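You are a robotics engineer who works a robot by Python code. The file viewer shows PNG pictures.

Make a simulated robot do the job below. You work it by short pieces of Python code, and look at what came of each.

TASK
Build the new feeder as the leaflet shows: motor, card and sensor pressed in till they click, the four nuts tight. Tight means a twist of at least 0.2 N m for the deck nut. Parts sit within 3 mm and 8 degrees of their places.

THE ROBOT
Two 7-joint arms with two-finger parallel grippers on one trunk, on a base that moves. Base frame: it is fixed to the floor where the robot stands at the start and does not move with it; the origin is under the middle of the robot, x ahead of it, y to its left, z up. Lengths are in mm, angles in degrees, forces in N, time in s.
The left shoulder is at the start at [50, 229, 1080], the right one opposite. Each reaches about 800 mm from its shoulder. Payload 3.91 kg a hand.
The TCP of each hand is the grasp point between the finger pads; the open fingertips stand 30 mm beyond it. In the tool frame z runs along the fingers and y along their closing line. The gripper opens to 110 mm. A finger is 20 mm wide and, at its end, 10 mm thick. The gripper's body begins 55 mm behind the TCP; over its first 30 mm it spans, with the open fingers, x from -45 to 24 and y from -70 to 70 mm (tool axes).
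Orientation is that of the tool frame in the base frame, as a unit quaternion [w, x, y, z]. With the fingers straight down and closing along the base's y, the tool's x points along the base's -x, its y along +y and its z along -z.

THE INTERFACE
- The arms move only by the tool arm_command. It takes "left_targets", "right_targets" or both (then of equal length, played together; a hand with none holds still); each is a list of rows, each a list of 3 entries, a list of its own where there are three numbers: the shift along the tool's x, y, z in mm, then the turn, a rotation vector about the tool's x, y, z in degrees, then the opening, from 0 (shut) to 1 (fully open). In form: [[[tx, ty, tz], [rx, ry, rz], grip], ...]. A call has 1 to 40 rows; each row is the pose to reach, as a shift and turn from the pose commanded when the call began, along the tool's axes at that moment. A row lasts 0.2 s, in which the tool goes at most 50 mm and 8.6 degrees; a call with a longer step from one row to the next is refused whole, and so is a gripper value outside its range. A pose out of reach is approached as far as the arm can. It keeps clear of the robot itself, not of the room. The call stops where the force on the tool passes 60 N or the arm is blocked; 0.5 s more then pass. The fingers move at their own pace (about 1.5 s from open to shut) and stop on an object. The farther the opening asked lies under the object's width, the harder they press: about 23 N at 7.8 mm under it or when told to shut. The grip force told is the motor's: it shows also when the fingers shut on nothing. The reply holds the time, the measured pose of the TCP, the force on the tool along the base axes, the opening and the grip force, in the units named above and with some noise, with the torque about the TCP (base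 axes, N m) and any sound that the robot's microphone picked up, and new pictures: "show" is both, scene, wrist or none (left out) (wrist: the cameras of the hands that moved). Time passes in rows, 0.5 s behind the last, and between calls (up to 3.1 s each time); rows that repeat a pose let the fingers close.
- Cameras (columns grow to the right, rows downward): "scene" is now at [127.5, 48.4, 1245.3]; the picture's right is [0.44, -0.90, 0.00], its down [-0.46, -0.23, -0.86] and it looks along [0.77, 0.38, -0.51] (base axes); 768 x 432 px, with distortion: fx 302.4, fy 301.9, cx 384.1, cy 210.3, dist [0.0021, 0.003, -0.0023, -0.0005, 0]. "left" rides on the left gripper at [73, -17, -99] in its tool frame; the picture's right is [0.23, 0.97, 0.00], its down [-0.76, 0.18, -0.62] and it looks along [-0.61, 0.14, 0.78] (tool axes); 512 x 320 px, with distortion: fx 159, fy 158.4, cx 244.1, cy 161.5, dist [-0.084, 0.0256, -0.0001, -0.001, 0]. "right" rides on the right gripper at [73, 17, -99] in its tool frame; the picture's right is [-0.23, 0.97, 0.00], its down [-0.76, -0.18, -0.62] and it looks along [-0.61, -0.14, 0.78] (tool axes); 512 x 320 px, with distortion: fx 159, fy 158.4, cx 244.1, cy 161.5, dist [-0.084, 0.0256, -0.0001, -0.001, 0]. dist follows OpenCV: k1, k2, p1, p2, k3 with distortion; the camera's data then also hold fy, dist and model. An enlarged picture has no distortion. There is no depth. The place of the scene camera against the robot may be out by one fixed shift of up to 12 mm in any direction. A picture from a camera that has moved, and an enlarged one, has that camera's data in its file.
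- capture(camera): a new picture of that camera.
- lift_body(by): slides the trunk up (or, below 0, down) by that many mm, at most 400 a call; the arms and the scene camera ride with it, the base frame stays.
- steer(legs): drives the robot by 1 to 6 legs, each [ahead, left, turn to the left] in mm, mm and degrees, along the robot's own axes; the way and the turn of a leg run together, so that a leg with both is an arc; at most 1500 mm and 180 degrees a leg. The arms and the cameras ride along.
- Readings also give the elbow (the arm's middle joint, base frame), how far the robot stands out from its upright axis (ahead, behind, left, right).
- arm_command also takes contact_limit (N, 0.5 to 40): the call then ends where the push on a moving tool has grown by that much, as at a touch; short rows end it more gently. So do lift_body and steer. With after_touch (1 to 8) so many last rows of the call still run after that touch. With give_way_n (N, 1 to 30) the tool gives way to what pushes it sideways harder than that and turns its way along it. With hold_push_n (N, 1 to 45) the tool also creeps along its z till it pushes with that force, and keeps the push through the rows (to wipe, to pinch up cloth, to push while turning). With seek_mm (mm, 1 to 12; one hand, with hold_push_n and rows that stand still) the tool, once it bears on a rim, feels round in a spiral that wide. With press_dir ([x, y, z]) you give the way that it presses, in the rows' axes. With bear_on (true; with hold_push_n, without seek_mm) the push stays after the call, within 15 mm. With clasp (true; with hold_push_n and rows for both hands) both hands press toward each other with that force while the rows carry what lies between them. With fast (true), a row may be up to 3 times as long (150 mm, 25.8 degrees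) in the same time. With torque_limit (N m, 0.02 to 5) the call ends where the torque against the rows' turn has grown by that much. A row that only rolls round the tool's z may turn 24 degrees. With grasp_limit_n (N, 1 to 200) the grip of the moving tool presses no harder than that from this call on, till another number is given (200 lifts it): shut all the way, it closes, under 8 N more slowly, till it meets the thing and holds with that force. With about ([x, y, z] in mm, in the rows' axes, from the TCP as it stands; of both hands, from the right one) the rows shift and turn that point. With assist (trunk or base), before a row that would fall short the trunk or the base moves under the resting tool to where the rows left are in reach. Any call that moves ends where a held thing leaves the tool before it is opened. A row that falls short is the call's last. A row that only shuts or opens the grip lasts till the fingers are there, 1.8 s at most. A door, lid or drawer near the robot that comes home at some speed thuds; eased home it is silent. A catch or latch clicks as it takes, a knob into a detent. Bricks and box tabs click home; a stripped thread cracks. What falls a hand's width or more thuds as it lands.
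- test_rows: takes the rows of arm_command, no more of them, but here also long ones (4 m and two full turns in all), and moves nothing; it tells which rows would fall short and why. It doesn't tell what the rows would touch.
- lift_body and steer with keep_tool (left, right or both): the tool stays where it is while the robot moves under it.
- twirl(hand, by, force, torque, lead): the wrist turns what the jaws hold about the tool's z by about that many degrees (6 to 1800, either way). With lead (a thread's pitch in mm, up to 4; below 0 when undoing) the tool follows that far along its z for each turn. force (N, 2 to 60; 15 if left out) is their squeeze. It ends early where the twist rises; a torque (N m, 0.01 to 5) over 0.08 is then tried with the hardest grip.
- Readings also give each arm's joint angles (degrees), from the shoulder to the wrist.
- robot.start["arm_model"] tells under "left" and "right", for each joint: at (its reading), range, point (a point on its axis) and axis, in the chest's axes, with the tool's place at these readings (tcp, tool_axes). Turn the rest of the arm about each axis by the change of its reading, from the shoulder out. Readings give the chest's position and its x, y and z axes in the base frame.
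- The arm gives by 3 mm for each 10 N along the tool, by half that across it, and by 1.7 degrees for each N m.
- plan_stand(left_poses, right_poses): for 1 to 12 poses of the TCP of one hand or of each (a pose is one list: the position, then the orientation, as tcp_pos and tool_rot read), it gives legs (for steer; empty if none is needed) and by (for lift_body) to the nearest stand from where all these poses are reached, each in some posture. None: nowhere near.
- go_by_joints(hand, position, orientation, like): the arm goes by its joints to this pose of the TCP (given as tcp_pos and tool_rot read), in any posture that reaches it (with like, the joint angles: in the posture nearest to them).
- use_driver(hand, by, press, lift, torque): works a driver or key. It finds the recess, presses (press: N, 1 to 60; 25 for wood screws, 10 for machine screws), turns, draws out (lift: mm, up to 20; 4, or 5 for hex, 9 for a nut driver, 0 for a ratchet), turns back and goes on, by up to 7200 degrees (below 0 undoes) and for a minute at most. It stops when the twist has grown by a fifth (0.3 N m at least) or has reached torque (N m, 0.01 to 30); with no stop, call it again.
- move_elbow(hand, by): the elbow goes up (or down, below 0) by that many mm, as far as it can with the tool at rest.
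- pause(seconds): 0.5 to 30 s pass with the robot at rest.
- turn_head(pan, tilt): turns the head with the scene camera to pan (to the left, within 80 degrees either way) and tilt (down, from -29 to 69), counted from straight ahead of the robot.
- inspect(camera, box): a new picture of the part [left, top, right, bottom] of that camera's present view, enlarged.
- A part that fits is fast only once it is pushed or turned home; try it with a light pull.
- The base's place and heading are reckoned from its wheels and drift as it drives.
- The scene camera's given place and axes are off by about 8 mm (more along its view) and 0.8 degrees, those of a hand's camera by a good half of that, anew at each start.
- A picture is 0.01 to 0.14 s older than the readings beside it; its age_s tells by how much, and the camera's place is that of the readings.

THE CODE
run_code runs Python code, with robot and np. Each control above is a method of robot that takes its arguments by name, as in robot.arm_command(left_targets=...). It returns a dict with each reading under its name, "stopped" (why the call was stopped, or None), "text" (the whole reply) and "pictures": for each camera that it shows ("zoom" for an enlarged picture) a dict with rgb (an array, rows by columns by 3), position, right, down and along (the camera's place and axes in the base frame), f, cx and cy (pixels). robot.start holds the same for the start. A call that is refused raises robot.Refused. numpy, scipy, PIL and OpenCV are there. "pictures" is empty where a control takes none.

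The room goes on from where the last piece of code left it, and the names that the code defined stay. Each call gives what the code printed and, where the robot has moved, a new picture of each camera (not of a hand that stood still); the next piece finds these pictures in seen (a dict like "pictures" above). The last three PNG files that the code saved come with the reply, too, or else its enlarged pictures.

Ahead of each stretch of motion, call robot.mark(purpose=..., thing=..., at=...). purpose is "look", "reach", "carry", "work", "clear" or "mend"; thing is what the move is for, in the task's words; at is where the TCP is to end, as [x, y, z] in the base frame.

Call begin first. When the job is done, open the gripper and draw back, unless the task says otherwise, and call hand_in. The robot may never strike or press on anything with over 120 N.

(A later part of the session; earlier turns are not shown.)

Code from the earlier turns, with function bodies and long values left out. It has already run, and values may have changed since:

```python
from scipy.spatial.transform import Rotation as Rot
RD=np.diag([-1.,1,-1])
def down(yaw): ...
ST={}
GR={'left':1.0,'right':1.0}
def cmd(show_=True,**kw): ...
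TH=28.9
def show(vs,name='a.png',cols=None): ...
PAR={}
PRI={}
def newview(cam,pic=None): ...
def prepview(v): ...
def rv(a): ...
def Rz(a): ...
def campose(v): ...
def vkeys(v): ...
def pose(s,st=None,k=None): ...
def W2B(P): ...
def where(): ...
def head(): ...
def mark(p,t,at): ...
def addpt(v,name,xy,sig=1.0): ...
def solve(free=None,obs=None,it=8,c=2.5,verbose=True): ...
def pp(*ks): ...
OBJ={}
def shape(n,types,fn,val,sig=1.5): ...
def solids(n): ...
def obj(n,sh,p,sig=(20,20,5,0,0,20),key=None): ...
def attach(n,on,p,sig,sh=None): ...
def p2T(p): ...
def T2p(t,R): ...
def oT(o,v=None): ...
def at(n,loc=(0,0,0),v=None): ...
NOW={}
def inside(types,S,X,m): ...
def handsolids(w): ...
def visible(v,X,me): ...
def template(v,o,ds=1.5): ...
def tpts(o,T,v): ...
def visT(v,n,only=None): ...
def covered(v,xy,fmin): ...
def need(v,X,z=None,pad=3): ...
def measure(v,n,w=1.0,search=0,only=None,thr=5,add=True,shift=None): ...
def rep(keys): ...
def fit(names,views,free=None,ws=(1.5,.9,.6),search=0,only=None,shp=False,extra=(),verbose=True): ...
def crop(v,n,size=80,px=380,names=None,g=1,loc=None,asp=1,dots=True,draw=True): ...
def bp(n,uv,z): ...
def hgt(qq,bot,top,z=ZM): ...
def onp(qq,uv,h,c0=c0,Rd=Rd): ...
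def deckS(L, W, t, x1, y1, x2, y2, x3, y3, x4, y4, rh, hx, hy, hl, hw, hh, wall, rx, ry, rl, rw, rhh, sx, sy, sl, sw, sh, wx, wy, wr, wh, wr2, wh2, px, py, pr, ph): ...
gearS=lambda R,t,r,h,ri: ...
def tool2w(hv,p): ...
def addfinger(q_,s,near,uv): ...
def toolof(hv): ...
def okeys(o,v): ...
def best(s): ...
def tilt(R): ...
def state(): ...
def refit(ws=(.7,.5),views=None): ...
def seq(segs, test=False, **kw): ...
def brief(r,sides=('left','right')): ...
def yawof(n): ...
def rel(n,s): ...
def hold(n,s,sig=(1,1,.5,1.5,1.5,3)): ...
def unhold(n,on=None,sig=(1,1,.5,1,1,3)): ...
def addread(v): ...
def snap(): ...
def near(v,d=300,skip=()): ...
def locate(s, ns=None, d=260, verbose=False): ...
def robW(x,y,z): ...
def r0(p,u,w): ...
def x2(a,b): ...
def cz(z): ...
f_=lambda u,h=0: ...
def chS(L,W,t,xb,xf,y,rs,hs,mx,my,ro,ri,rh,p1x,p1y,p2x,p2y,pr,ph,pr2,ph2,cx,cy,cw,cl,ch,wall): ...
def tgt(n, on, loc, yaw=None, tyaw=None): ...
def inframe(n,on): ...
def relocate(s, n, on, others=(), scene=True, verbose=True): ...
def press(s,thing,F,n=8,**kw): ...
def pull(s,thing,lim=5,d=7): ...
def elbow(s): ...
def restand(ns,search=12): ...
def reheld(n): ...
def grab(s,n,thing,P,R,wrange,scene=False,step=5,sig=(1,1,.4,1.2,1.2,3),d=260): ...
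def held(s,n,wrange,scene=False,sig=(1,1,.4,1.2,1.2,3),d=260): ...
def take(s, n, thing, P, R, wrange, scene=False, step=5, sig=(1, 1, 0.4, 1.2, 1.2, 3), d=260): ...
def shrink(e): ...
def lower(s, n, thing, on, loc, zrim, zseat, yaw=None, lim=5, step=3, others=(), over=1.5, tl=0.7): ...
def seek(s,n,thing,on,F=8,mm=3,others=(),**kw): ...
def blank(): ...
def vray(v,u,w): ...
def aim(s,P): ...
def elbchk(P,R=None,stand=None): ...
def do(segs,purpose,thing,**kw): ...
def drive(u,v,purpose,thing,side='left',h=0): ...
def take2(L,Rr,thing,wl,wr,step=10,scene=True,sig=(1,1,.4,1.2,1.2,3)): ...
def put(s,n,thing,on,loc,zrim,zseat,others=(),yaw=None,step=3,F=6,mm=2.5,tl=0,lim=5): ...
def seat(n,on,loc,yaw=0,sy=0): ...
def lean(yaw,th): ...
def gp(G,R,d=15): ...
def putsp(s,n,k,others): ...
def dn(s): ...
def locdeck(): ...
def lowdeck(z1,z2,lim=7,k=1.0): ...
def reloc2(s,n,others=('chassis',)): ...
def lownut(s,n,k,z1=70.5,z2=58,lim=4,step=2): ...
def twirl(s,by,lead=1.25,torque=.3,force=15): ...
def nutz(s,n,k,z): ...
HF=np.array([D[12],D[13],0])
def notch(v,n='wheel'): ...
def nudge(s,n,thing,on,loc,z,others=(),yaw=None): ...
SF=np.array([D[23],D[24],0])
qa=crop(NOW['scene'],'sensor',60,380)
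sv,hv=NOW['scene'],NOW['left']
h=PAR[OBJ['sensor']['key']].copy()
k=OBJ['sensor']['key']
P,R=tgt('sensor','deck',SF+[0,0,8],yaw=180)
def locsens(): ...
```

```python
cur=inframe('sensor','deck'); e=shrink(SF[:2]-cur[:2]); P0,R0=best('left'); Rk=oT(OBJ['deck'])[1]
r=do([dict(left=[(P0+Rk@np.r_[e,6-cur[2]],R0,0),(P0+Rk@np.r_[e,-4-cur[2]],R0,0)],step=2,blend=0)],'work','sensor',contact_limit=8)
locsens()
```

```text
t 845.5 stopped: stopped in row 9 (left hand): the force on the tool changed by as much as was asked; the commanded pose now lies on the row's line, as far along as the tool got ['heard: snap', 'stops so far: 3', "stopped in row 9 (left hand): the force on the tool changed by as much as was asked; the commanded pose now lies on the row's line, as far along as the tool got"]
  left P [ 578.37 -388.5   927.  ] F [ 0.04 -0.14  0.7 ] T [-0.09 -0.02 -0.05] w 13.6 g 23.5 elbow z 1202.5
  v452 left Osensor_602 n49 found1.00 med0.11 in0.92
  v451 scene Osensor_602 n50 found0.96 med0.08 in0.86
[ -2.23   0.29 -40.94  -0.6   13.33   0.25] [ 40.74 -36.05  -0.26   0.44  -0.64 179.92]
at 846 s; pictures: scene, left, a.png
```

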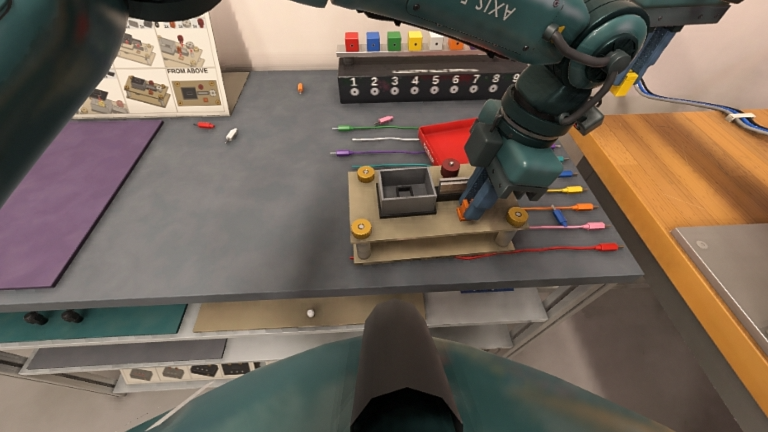

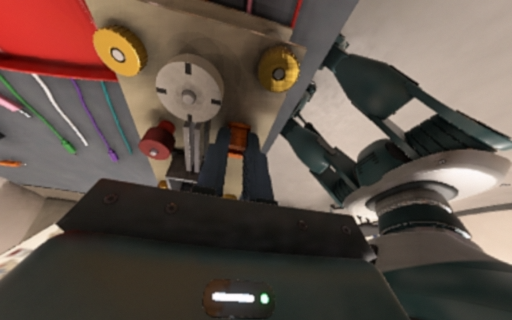

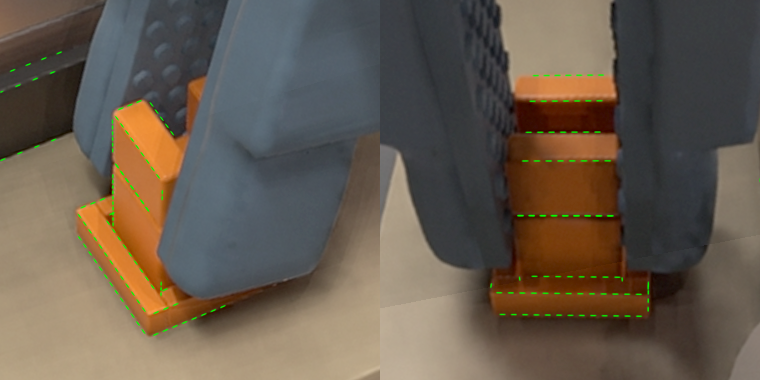

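```python
import glob,os,re
fs=sorted(glob.glob('lib*.py')); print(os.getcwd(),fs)
want=['do','drive','lower','seek','cmd','brief','snap','tgt','take','held','relocate','mark','best','crop','show','locate','hold','reheld','rel','inframe','at','robW','elbow','locsens']
src={}
import ast
for f in sorted(fs,key=lambda s:int(re.findall(r'\d+',s)[0]) if re.findall(r'\d+',s) else 0):
    t=open(f).read()
    for nd in ast.parse(t).body:
        if isinstance(nd,ast.FunctionDef): src[nd.name]=(f,ast.get_source_segment(t,nd))
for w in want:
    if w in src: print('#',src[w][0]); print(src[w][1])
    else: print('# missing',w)
```

```text
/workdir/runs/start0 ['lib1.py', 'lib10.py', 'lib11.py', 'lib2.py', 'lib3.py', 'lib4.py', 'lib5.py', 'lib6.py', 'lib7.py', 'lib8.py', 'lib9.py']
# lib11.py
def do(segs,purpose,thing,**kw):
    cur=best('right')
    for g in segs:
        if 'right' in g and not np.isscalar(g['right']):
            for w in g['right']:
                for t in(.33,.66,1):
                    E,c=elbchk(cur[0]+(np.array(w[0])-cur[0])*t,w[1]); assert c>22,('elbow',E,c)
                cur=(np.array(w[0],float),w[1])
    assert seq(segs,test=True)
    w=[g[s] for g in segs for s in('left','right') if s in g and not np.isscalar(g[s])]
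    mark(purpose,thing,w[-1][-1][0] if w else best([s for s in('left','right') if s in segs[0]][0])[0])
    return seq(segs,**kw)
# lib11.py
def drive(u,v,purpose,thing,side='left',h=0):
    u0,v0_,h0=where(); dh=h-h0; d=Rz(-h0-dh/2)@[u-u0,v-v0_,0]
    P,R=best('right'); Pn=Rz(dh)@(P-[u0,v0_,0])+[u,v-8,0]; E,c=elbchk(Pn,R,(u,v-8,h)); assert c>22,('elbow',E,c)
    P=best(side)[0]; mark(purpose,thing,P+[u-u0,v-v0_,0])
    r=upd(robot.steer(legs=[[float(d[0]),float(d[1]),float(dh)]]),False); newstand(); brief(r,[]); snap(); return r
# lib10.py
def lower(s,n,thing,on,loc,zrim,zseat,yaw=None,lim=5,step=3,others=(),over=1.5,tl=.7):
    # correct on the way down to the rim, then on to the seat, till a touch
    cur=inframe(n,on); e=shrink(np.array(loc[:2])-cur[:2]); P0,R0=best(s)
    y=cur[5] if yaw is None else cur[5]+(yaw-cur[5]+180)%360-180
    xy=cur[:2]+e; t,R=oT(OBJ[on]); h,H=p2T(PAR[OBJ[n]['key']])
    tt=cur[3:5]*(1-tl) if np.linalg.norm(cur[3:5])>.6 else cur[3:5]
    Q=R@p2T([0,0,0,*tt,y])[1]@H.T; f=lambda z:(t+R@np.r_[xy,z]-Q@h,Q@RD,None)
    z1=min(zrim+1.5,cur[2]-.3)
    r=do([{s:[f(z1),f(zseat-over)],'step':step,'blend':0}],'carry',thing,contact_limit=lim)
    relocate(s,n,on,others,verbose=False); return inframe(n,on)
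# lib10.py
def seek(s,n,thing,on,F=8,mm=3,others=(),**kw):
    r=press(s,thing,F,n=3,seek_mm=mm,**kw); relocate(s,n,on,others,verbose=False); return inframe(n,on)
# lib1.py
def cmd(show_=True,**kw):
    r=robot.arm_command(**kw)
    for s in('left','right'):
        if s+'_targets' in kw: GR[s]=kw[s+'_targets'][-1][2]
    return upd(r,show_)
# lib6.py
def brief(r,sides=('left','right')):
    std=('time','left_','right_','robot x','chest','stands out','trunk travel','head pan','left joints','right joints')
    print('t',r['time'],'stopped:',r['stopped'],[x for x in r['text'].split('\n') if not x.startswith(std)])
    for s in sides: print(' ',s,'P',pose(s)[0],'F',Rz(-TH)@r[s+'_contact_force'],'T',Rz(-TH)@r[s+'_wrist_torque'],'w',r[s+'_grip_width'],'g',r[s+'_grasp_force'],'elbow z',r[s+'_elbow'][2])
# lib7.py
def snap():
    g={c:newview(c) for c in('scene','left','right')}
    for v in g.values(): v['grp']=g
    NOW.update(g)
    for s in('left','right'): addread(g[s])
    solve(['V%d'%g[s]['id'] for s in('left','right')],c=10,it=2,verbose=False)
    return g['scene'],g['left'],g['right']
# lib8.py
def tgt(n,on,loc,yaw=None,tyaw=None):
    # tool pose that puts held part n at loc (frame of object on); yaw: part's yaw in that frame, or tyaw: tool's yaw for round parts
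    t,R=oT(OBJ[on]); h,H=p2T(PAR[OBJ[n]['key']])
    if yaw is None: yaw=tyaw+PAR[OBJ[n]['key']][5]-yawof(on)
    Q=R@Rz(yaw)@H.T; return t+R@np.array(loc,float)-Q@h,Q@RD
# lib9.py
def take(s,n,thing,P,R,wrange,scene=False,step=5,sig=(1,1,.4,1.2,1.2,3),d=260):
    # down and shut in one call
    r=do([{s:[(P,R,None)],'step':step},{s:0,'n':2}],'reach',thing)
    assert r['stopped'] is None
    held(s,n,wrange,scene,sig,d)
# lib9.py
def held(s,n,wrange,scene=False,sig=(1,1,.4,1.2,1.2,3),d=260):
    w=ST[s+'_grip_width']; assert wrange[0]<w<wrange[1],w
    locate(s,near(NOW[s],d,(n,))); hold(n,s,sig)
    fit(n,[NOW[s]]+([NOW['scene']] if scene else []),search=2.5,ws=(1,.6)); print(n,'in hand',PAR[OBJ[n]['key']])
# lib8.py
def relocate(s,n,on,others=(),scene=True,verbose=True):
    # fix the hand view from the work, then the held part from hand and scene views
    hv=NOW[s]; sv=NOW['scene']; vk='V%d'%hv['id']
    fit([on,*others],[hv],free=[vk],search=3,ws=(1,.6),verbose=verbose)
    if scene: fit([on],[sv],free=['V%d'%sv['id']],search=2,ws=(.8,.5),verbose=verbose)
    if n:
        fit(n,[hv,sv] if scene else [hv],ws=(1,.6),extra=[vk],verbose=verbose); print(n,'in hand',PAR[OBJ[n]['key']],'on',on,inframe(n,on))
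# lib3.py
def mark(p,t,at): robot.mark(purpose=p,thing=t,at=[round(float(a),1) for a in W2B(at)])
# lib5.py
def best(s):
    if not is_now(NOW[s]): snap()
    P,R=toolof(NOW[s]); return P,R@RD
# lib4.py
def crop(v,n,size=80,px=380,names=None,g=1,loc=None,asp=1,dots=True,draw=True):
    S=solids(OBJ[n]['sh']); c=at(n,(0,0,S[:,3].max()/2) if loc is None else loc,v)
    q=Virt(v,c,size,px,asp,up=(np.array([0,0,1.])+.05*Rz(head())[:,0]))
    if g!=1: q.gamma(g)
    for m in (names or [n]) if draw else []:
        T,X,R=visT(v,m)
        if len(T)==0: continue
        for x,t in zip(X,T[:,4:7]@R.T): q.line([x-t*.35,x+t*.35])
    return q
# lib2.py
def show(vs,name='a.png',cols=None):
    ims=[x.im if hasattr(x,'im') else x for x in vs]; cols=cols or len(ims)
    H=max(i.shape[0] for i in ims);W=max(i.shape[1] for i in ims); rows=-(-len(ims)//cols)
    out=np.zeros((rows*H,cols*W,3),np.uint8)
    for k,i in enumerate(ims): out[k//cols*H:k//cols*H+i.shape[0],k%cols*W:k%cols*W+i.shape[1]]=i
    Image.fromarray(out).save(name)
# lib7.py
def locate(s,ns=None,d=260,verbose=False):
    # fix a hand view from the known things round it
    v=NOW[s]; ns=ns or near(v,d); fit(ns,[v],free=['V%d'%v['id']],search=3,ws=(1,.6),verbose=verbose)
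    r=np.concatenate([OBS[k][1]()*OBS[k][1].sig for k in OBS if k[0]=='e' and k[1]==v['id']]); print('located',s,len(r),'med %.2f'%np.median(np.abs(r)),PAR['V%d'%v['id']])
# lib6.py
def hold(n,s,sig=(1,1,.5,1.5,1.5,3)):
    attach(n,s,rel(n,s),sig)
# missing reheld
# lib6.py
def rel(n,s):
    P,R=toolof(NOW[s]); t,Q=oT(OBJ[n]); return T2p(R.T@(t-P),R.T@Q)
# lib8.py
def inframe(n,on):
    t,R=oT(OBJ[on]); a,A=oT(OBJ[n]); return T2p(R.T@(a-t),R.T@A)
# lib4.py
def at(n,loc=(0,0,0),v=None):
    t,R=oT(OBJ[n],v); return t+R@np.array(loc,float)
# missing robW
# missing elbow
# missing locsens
at 846 s; pictures: none, as the robot has not moved
```

```python
snap()
print(where(), best('left')[0], best('right')[0], GR)
print(inframe('sensor','deck'), PAR[OBJ['sensor']['key']])
show([crop(NOW['left'],'sensor',90,500),crop(NOW['scene'],'sensor',120,500),crop(NOW['scene'],'deck',260,500,draw=False)],'a.png')
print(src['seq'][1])
```

```text
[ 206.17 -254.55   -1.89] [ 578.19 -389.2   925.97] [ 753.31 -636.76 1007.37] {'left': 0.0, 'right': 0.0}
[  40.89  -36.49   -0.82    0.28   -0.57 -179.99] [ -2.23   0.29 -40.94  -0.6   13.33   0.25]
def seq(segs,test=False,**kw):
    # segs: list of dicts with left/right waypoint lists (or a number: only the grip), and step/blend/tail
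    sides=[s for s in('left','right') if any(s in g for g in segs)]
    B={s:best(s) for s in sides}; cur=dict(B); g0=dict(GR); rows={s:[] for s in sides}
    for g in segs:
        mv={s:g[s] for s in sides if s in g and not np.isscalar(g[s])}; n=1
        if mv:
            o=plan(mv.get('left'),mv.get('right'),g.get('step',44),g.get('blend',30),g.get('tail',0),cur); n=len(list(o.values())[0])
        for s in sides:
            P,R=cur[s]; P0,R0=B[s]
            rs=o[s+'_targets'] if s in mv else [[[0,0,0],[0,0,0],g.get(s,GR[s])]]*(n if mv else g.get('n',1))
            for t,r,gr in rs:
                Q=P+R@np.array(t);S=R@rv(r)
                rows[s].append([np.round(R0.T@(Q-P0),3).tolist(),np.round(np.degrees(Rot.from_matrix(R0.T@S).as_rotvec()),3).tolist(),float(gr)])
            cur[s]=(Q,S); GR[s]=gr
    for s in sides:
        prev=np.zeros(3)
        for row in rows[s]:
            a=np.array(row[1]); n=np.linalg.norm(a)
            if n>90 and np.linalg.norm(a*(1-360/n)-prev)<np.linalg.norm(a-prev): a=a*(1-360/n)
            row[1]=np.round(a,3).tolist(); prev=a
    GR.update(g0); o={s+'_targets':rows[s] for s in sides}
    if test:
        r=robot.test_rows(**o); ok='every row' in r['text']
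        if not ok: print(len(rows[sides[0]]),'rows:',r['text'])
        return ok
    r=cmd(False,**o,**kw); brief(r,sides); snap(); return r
at 846 s; pictures: a.png
```

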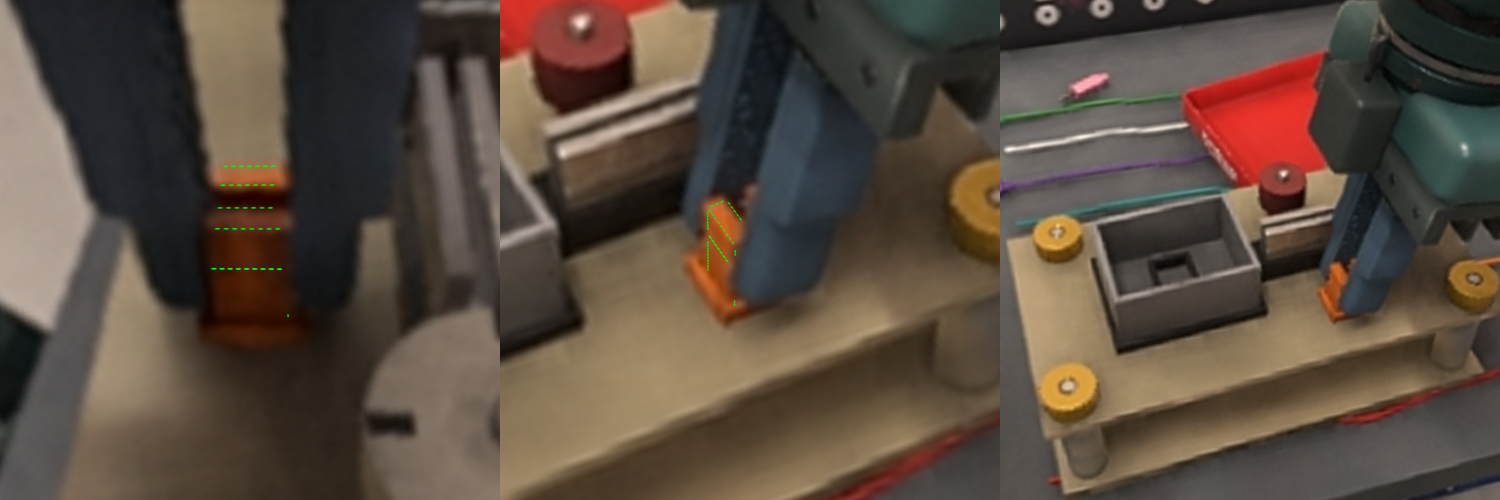

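```python
print(Rz(-TH)@ST['left_contact_force'], ST['left_tcp_pos'])
up=-np.array(dn('left'))
mark('work','sensor',best('left')[0]+[0,0,.8])
rows=[[list(np.round(up*d,3)),[0,0,0],0.0] for d in (.15,.3,.45,.6,.75,.75,.75)]
rows=[[[float(x) for x in r[0]],r[1],r[2]] for r in rows]
r=cmd(False,left_targets=rows,contact_limit=1.5); brief(r,['left']); snap()
relocate('left','sensor','deck',['rail','wheel'],verbose=False); print(inframe('sensor','deck'))
show([crop(NOW['left'],'sensor',90,500),crop(NOW['scene'],'sensor',120,500)],'a.png')
```

```text
[ 0.04 -0.14  0.7 ] [696.6, -53.0, 927.0]
t 846.4 stopped: stopped in row 2 (left hand): the force on the tool changed by as much as was asked; the commanded pose now lies on the row's line, as far along as the tool got ['stops so far: 3', "stopped in row 2 (left hand): the force on the tool changed by as much as was asked; the commanded pose now lies on the row's line, as far along as the tool got"]
  left P [ 578.39 -388.28  927.  ] F [-0.99 -2.42 -0.3 ] T [-0.21 -0.05 -0.03] w 13.6 g 22.8 elbow z 1203.4
sensor in hand [ -2.26   0.31 -40.94  -0.63  13.44   0.37] on deck [ 40.6  -35.97  -0.12   0.35  -0.87 179.97]
[ 40.6  -35.97  -0.12   0.35  -0.87 179.97]
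at 846 s; pictures: scene, a.png
```

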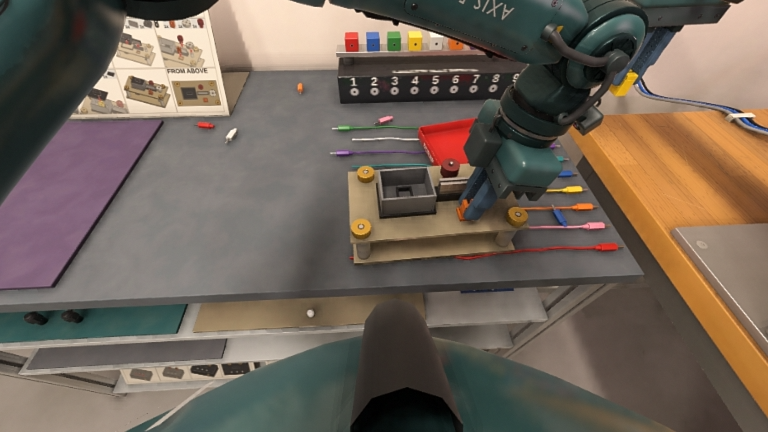

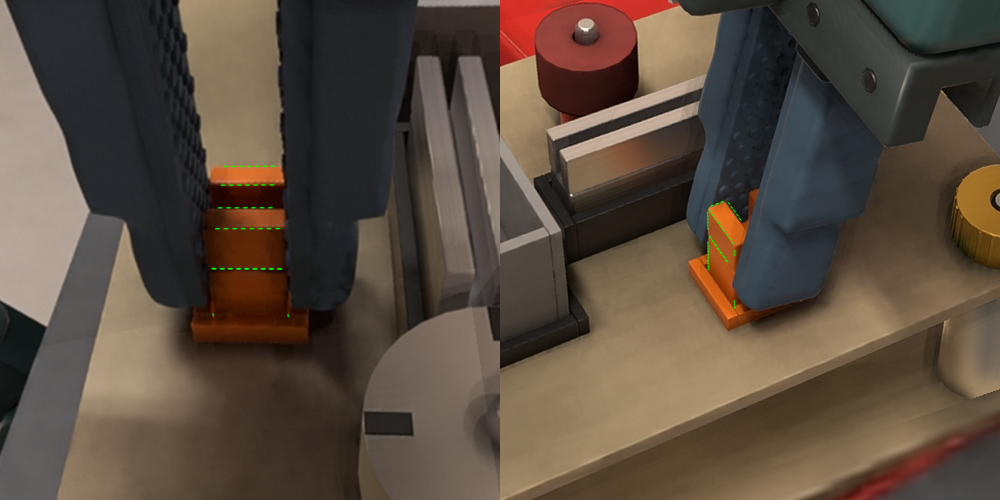

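```python
up=-np.array(dn('left'))
mark('work','sensor',best('left')[0]+[0,0,.5])
rows=[[[float(x) for x in np.round(up*d,3)],[0,0,0],0.0] for d in (.12,.24,.36,.36,.36)]
r=cmd(False,left_targets=rows,contact_limit=2); brief(r,['left']); snap()
relocate('left','sensor','deck',['rail','wheel'],verbose=False)
```

```text
t 847.4 stopped: stopped in row 3 (left hand): the force on the tool changed by as much as was asked; the commanded pose now lies on the row's line, as far along as the tool got ['stops so far: 3', "stopped in row 3 (left hand): the force on the tool changed by as much as was asked; the commanded pose now lies on the row's line, as far along as the tool got"]
  left P [ 578.39 -388.28  927.  ] F [ 0.23 -3.1   0.  ] T [-0.22 -0.05 -0.05] w 13.6 g 22.6 elbow z 1203.4
sensor in hand [ -2.29   0.32 -40.94  -0.64  13.53   0.4 ] on deck [ 40.61 -35.98  -0.11   0.36  -0.96 180.  ]
at 847 s; pictures: scene, 2188_zoom.png, 2189_zoom.png, 2190_zoom.png
```

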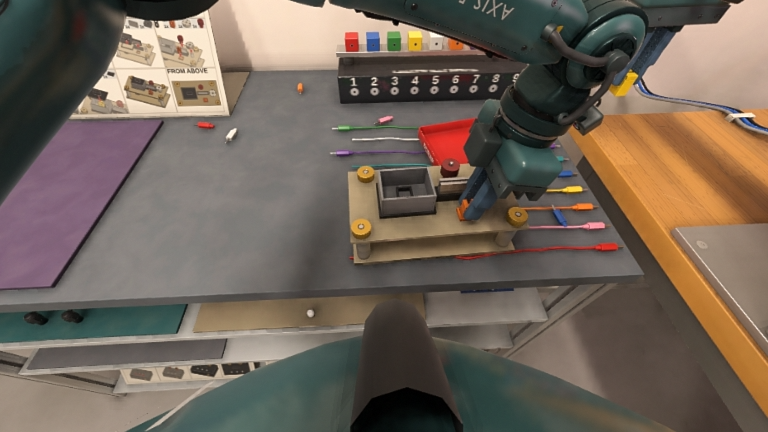

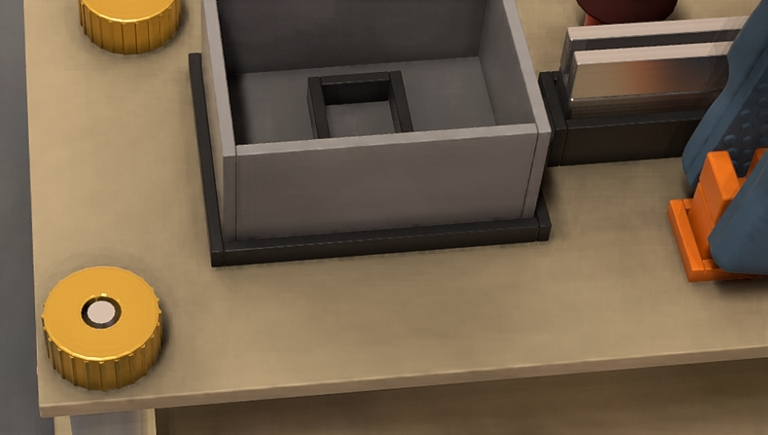

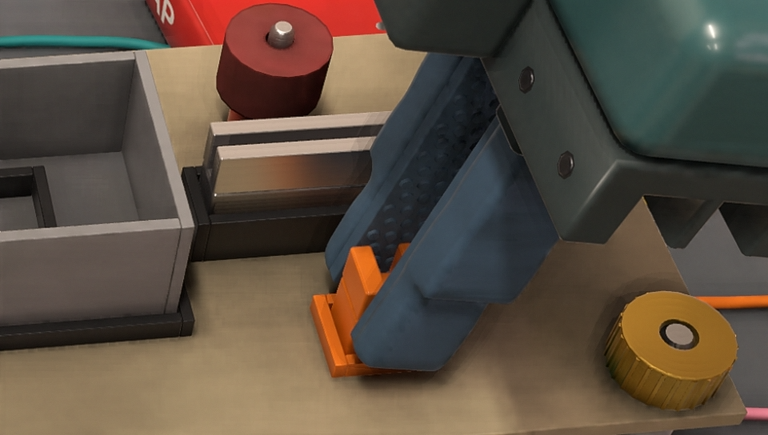

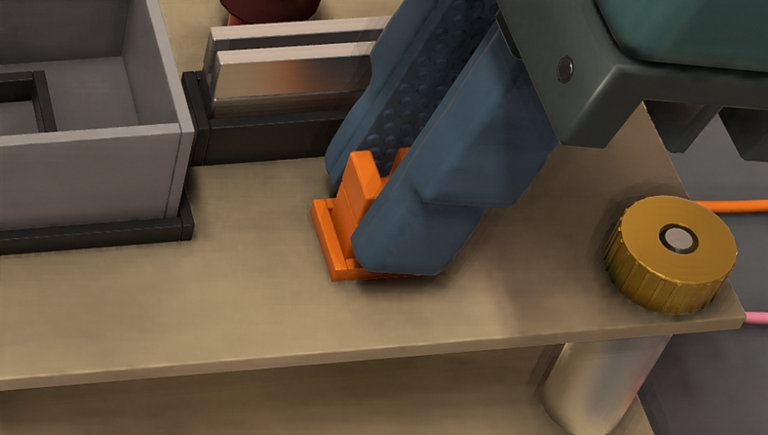

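```python
up=[-a for a in dn('left')]
mark('work','sensor',best('left')[0]+[0,0,.6])
r=cmd(False,left_targets=[[[0,0,0],[0,0,0],0.0]]*4,hold_push_n=2,press_dir=up); brief(r,['left']); snap()
relocate('left','sensor','deck',['rail','wheel'],verbose=False)
show([crop(NOW['left'],'sensor',90,500),crop(NOW['scene'],'sensor',120,500)],'a.png')
```

```text
t 848.3 stopped: None ['stops so far: 3']
  left P [ 578.39 -388.28  927.  ] F [-0.3  -4.06 -2.4 ] T [-0.2  -0.07 -0.04] w 13.6 g 23.4 elbow z 1204.2
sensor in hand [ -2.31   0.31 -40.94  -0.66  13.6    0.42] on deck [  40.65  -35.96   -0.12    0.38   -1.04 -179.99]
at 848 s; pictures: scene, a.png
```

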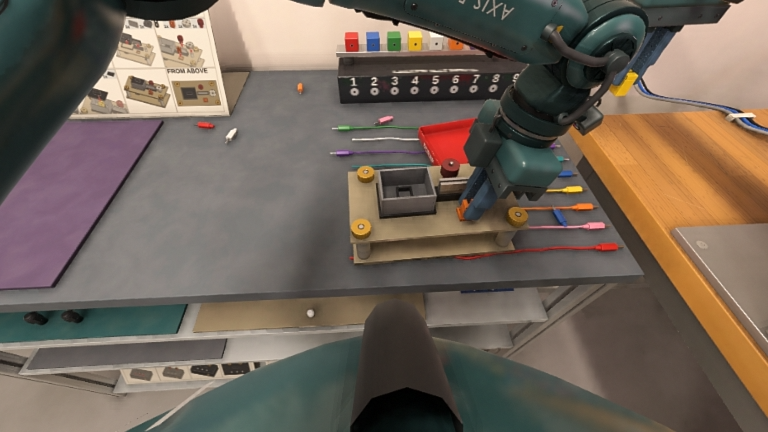

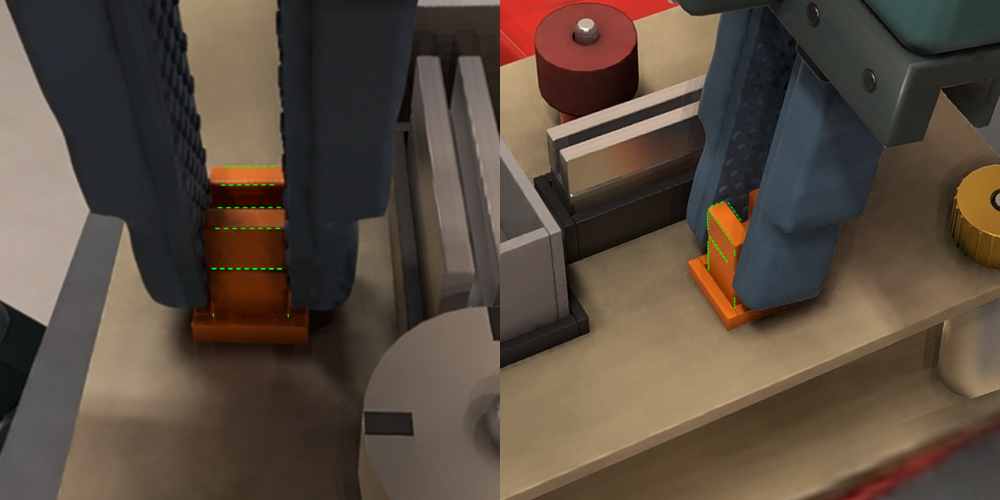

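```python
seat('sensor','deck',(*SF[:2],0),180,1)
P,R=best('left'); print(SF,HF)
r=do([{'left':.21,'n':2},{'left':[(P+[0,0,22],R,None),(P+[0,12,70],R,None)],'step':20}],'clear','sensor')
show([crop(NOW['left'],'sensor',110,500),crop(NOW['scene'],'sensor',110,500)],'a.png')
```

```text
[ 40.11 -36.19   0.  ] [-39.82  -0.28   0.  ]
t 850.6 stopped: None ['stops so far: 3']
  left P [ 580.58 -377.2   998.  ] F [ 0.52 -0.51 -0.2 ] T [-0.04 -0.    0.  ] w 23.5 g 0.0 elbow z 1236.9
at 851 s; pictures: scene, left, a.png
```

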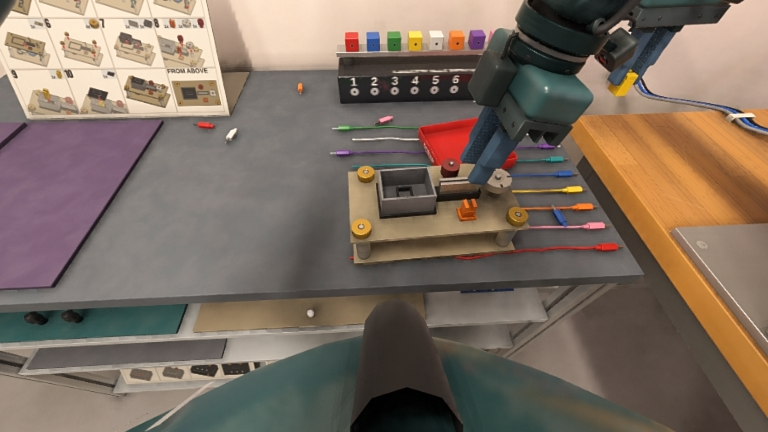

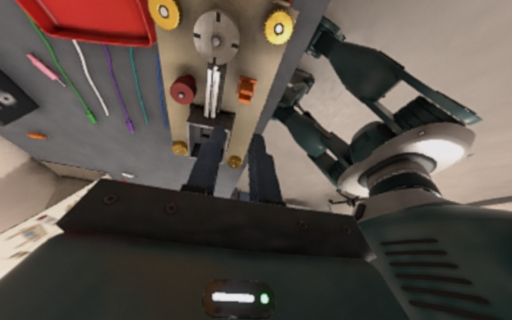

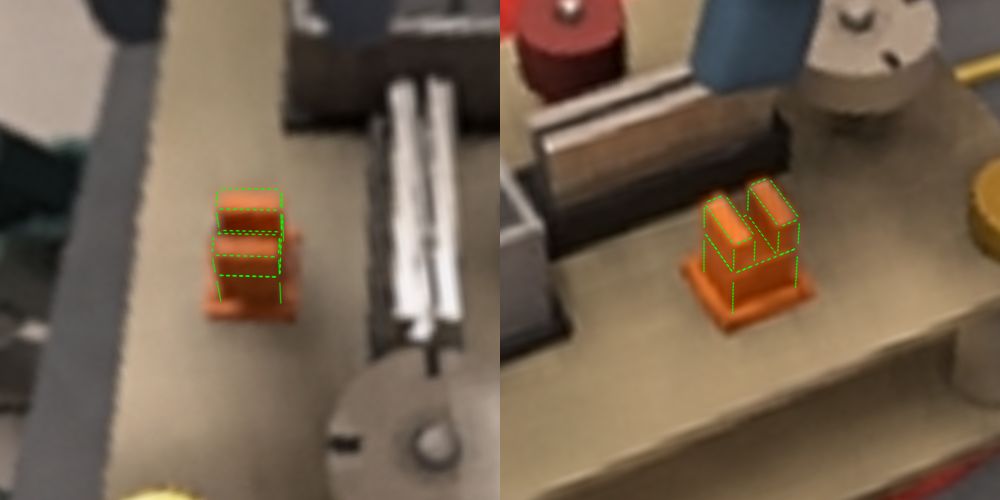

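```python
print(at('lid'),yawof('lid'),at('hopper'),yawof('hopper'),PAR[OBJ['yellow']['key']])
for y in (90,-90):
    P,R=tgt('yellow','hopper',(0,0,46),yaw=y); print(y,P,np.degrees(Rot.from_matrix(R@RD.T).as_rotvec()))
print(solids(OBJ['hopper']['sh'])); print(solids(OBJ['yellow']['sh'])); print(solids(OBJ['lid']['sh']))
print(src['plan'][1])
```

```text
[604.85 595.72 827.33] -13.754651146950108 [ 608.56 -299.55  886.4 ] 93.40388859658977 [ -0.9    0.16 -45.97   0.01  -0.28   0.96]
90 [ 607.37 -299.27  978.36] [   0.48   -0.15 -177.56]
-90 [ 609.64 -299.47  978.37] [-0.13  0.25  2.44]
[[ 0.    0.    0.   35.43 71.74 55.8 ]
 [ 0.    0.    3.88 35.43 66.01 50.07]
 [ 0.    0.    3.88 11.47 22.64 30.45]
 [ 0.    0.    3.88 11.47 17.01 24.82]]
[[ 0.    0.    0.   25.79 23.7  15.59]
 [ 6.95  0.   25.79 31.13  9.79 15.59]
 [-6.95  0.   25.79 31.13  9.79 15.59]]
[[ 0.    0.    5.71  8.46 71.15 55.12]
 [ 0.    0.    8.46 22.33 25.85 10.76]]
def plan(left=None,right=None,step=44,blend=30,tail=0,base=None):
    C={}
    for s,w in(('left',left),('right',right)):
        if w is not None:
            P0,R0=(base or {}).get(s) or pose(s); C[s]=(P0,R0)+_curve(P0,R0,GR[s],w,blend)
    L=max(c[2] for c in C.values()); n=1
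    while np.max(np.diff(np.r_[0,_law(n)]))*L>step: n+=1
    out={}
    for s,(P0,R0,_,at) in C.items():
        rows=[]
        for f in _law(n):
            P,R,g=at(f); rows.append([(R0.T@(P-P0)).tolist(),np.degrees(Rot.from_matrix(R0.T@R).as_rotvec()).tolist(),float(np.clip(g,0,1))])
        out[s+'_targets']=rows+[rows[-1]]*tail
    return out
at 851 s; pictures: none, as the robot has not moved
```

```python
P,R=tgt('yellow','hopper',(0,0,48),yaw=-90)
PL=robW(402,600,985); print(PL)
Pr,Rr=best('right'); Pl,Rl=best('left')
segs=[{'left':[(Pl+[0,150,12],down(75),None),(PL,down(-14),.32)],'right':[(P+[10,-70,27],R,None),(P,R,None)],'blend':60}]
print(seq(segs,test=True))
```

```text
[627.7  331.88 985.  ]
19 rows: left hand would fall short: row 16, 17, 18, 19 (row 16: joint 7 at its end (1 is at the shoulder); short by 4.0 mm and 1.0 degrees; another posture of the arm reaches the last pose; with assist the robot looks for a place from which the rows are in reach)
False
at 851 s; pictures: scene
```

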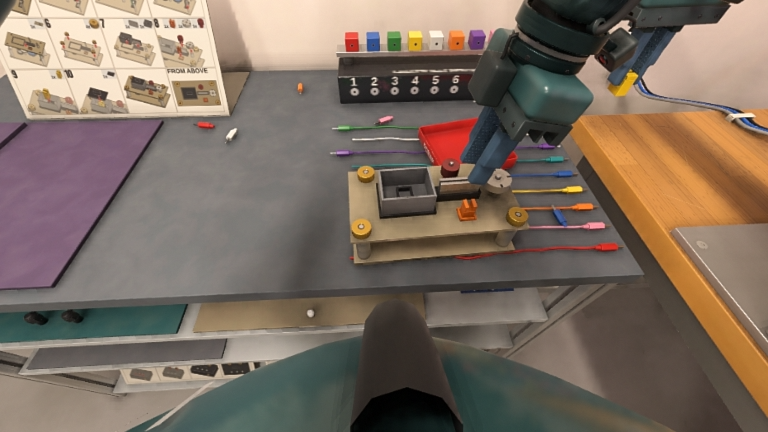

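```python
print(ST['left_joints'] if 'left_joints' in ST else [k for k in ST])
for yw,yy,ym in((166,600,110),(166,640,110),(166,520,110),(-14,520,75),(-14,450,75)):
    PL=robW(402,yy,985)
    s1={'left':[(Pl+[0,150,12],down(ym),None),(PL,down(yw),.32)],'right':[(P+[10,-70,27],R,None),(P,R,None)],'blend':60}
    print(yw,yy,seq([s1,{'left':[(robW(402,yy,866),down(yw),None)]}],test=True))
```

```text
['stopped', 'time', 'left_tcp_pos', 'left_tool_rot', 'left_contact_force', 'left_wrist_torque', 'left_grip_width', 'left_grasp_force', 'left_joint angles', 'left_elbow', 'right_tcp_pos', 'right_tool_rot', 'right_contact_force', 'right_wrist_torque', 'right_grip_width', 'right_grasp_force', 'right_joint angles', 'right_elbow', 'trunk travel left (down, up)', 'robot x, y, heading', 'stands out', 'chest position', 'chest axes', 'head pan, tilt', 'arm_model', "left joints allow a turn about the tool's z of", "right joints allow a turn about the tool's z of", 'left_mean force', 'right_mean force', 'stops so far', 'stopped in leg 1', 'stopped in row 8 (right hand)', 'heard', 'stopped in row 6 (right hand)', 'the right upper arm leant on something, up to 40 N', 'stopped in row 12 (right hand)', 'stopped in row 9 (left hand)', 'the left tool went since the first touch', 'stopped in row 3 (left hand)', 'stopped in row 4 (left hand)', 'stopped in row 12 (left hand)', 'stopped in row 11 (left hand)', 'stopped in row 7 (right hand)', 'stopped in row 7 (left hand)', 'stopped in row 3 (right hand)', 'the right tool went since the first touch', 'stopped in row 10 (left hand)', 'fingers rolled', 'strokes', 'stopped in row 10 (right hand)', 'stopped in row 21 (left hand)', 'stopped in row 11 (right hand)', 'stopped in row 9 (right hand)', 'stopped in row 6 (left hand)', 'stopped in row 2 (left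 hand)']
166 600 True
166 640 True
166 520 True
22 rows: left hand would fall short: row 16, 17, 18, 19, 20, 21, 22 (row 16: joint 7 at its end (1 is at the shoulder); short by 27.0 mm and 5.0 degrees; another posture of the arm reaches the last pose; with assist the robot looks for a place from which the rows are in reach)
-14 520 False
-14 450 True
at 851 s; pictures: scene
```

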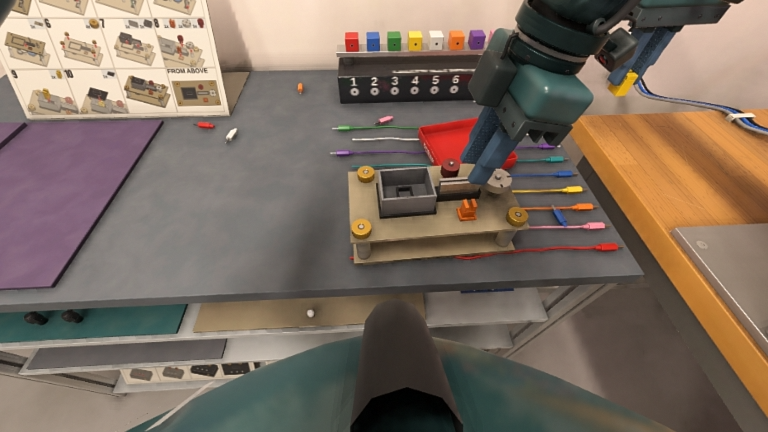

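```python
PL=robW(402,600,985)
s1={'left':[(Pl+[0,150,12],down(110),None),(PL,down(166),.32)],'right':[(P+[10,-70,27],R,None),(P,R,None)],'blend':60}
r=do([s1],'carry','pusher') if False else None
for w in s1['right']: print(elbchk(w[0],w[1]))
assert seq([s1],test=True)
mark('carry','pusher',P); r=seq([s1])
relocate('right','yellow','hopper',['deck','rail'])
show([crop(NOW['right'],'hopper',130,600,names=['hopper','yellow']),crop(NOW['scene'],'hopper',150,600,names=['hopper','yellow'],loc=(0,0,35))],'a.png')
```

```text
(array([ 502.24, -643.97, 1138.68]), np.float64(79.5053385494968))
(array([ 531.36, -590.09, 1125.18]), np.float64(109.45649586267683))
t 855.0 stopped: None ['stops so far: 3']
  left P [630.92 331.84 984.5 ] F [-0.41 -0.12  1.2 ] T [0.   0.02 0.  ] w 35.3 g 0.1 elbow z 1133.3
  right P [ 608.02 -300.93  981.3 ] F [ 1.07 -0.13  0.5 ] T [-0.01 -0.03 -0.01] w 15.6 g 23.3 elbow z 1124.6
  v471 right Ohopper_505 n358 found0.95 med0.10 in0.91
  v471 right Odeck_357 n396 found0.98 med0.13 in0.90
  v471 right Orail_539 n222 found1.00 med0.09 in0.95
  v469 scene Ohopper_505 n355 found0.93 med0.06 in0.97
  v471 right Oyellow_590 n112 found0.98 med0.05 in0.93
  v469 scene Oyellow_590 n113 found1.00 med0.08 in0.97
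yellow in hand [ -0.91   0.1  -46.1   -0.15  -0.19   0.48] on hopper [ -0.82   2.3   48.36  -0.05   0.03 -90.73]
at 855 s; pictures: scene, right, left, a.png
```

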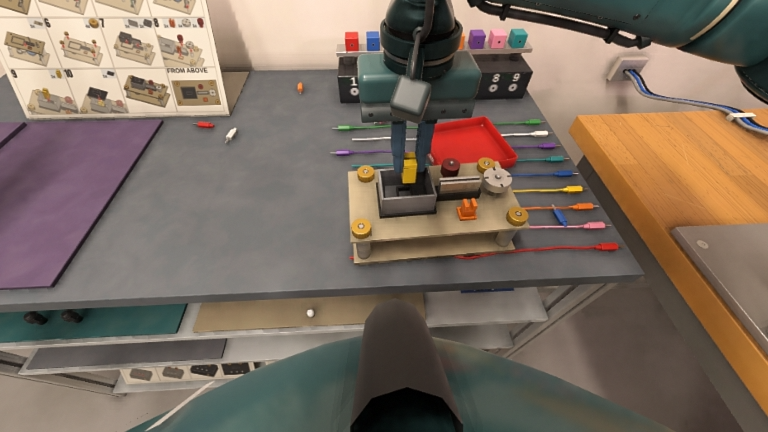

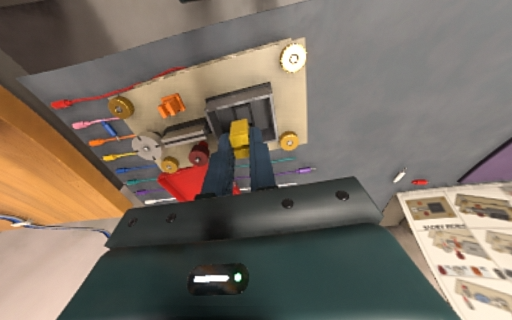

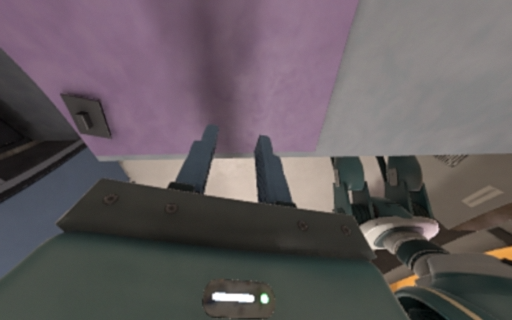

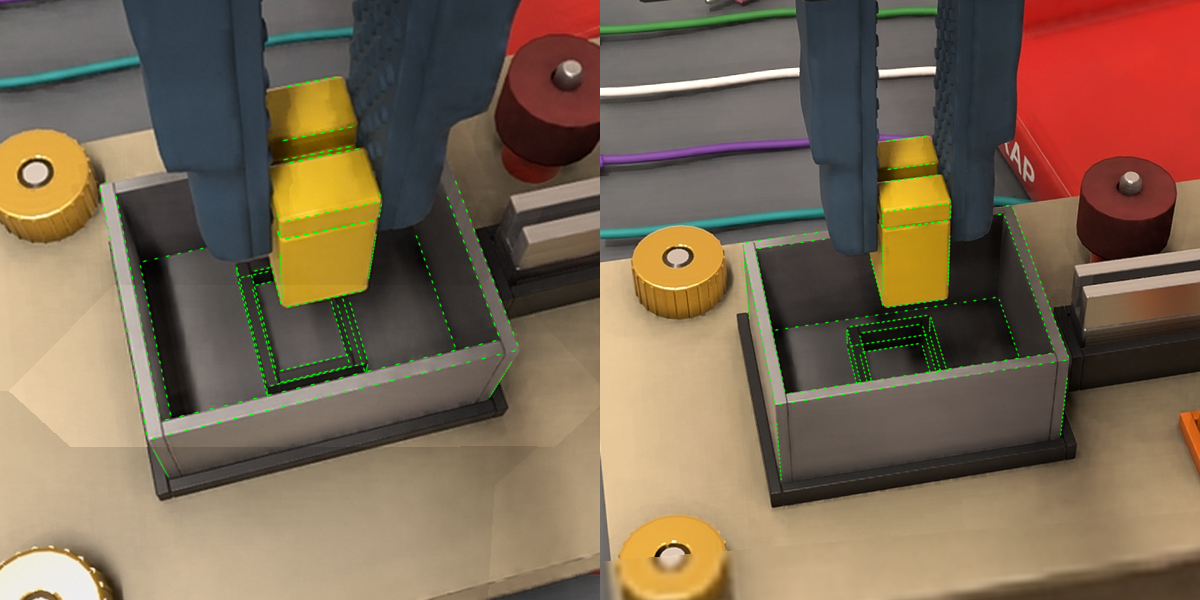

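```python
cur=inframe('yellow','hopper'); e=shrink(-cur[:2]); P0,R0=best('right'); t,Rh=oT(OBJ['hopper'])
r=do([{'right':[(P0+Rh@np.r_[e,17-cur[2]],Rz(-90-cur[5])@R0,None)],'step':10}],'carry','pusher')
relocate('right','yellow','hopper',['deck','rail'],verbose=False)
show([crop(NOW['right'],'hopper',100,600,names=['hopper','yellow']),crop(NOW['scene'],'hopper',110,600,names=['hopper','yellow'],loc=(0,0,25))],'a.png')
```

```text
t 856.4 stopped: None ['stops so far: 3']
  right P [ 608.71 -299.6   948.2 ] F [ 0.61 -0.34 -0.5 ] T [ 0.01 -0.    0.02] w 15.6 g 23.3 elbow z 1105.8
yellow in hand [ -0.85   0.08 -46.08  -0.19  -0.3    0.39] on hopper [ -0.18   0.77  16.35  -0.06   0.12 -89.86]
at 856 s; pictures: scene, right, a.png
```

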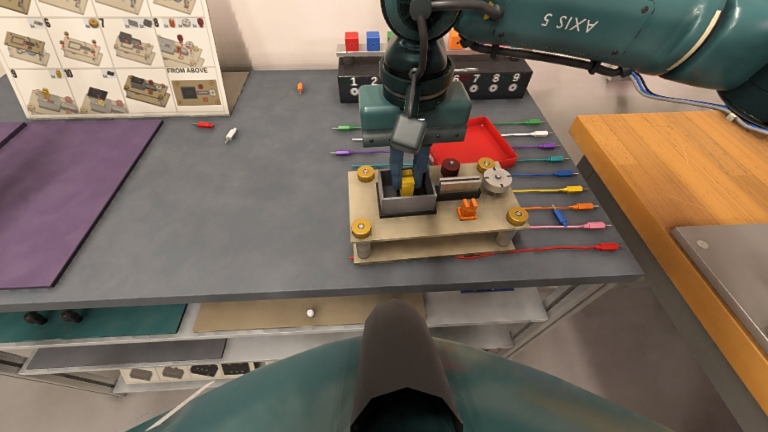

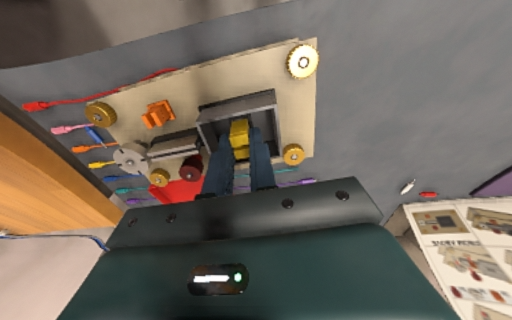

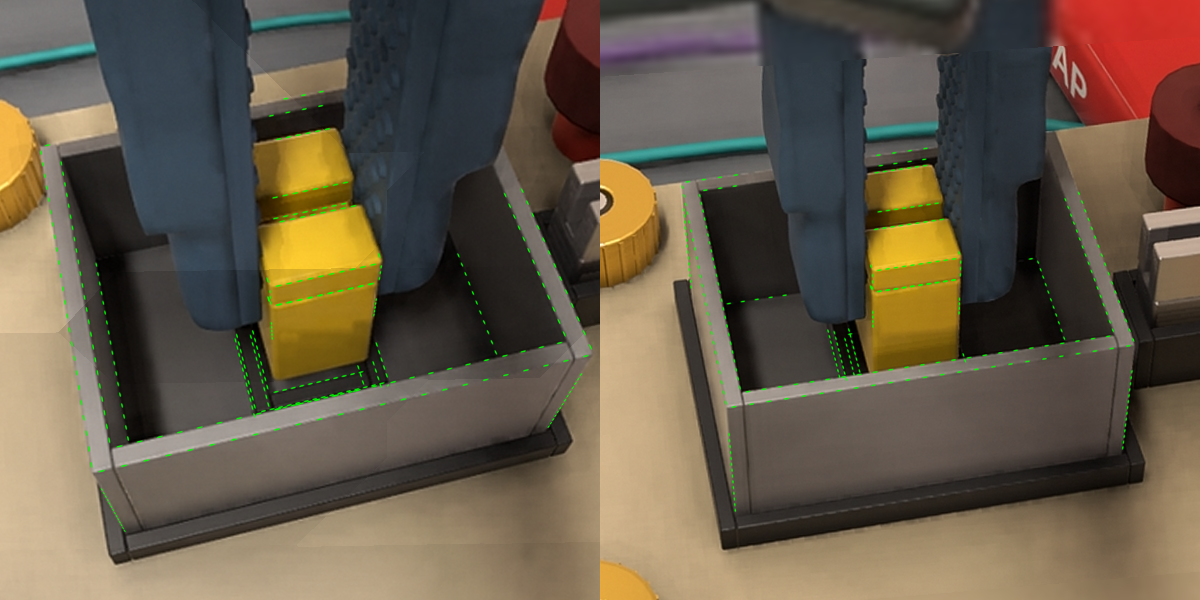

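```python
c=put('right','yellow','pusher','hopper',(0,0),11.5,3.9,others=['deck','rail'],yaw=-90,F=5,mm=2)
print(c)
show([crop(NOW['right'],'hopper',100,600,names=['hopper','yellow']),crop(NOW['scene'],'hopper',110,600,names=['hopper','yellow'],loc=(0,0,25))],'a.png')
```

```text
t 858.1 stopped: None ['stops so far: 3']
  right P [ 611.73 -301.56  936.2 ] F [-0.03  1.39  2.8 ] T [ 0.04  0.01 -0.02] w 15.6 g 23.2 elbow z 1101.2
yellow in hand [ -0.8    0.08 -46.06  -0.24  -0.42   0.42] on hopper [ -0.3   -0.24   4.38  -0.29   0.03 -89.74]
[ -0.3   -0.24   4.38  -0.29   0.03 -89.74]
at 858 s; pictures: scene, right, a.png
```

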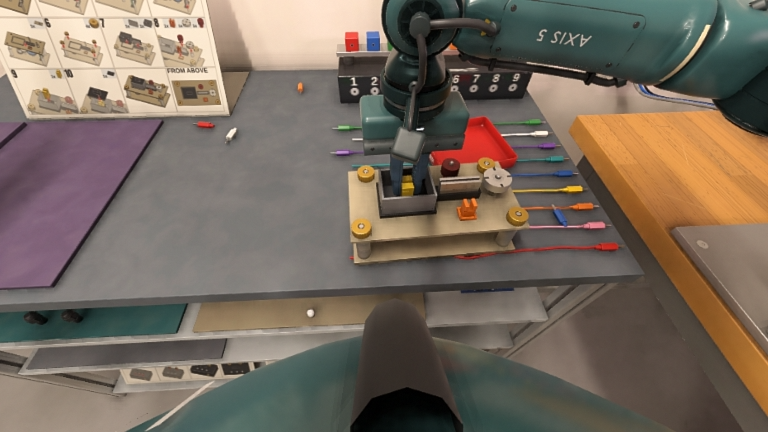

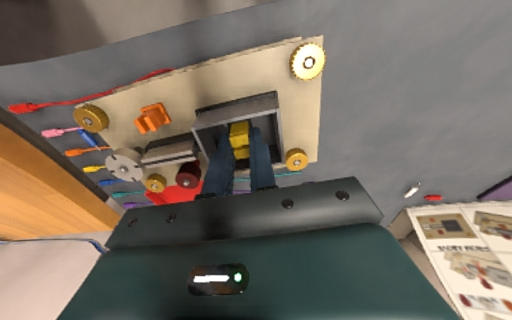

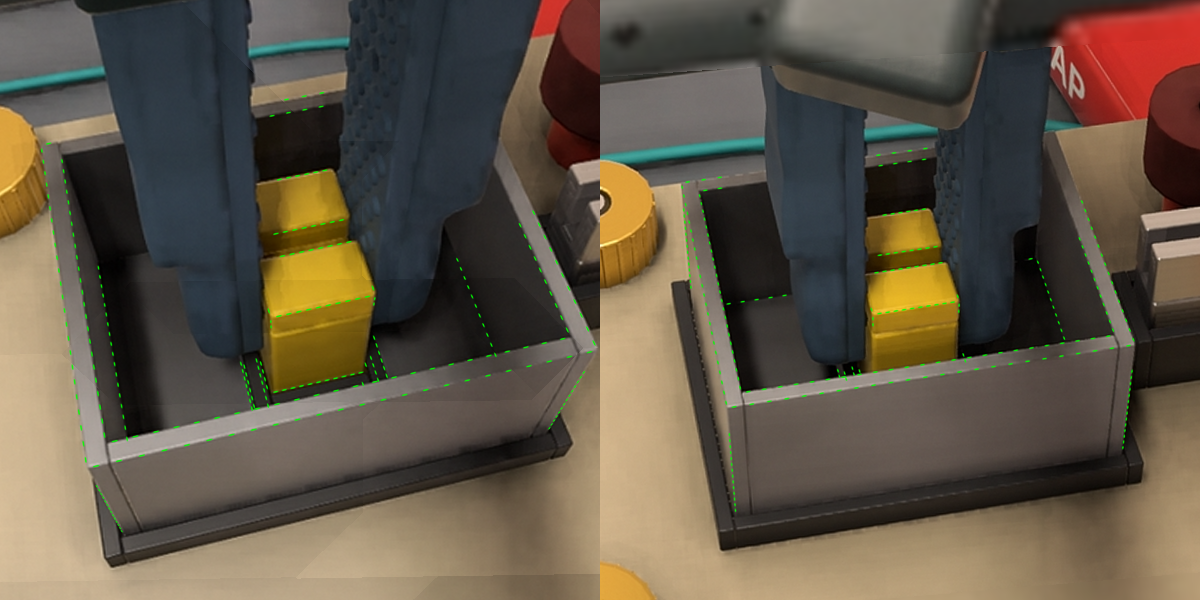

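```python
ims=[]
for box in ([20,75,85,120],[70,72,135,117],[115,68,180,113],[160,60,225,110]):
    z=robot.inspect(camera='scene',box=box)['pictures']['zoom']['rgb']; ims.append(z)
show(ims,'a.png',cols=2)
```

```text
at 858 s; pictures: a.png
```

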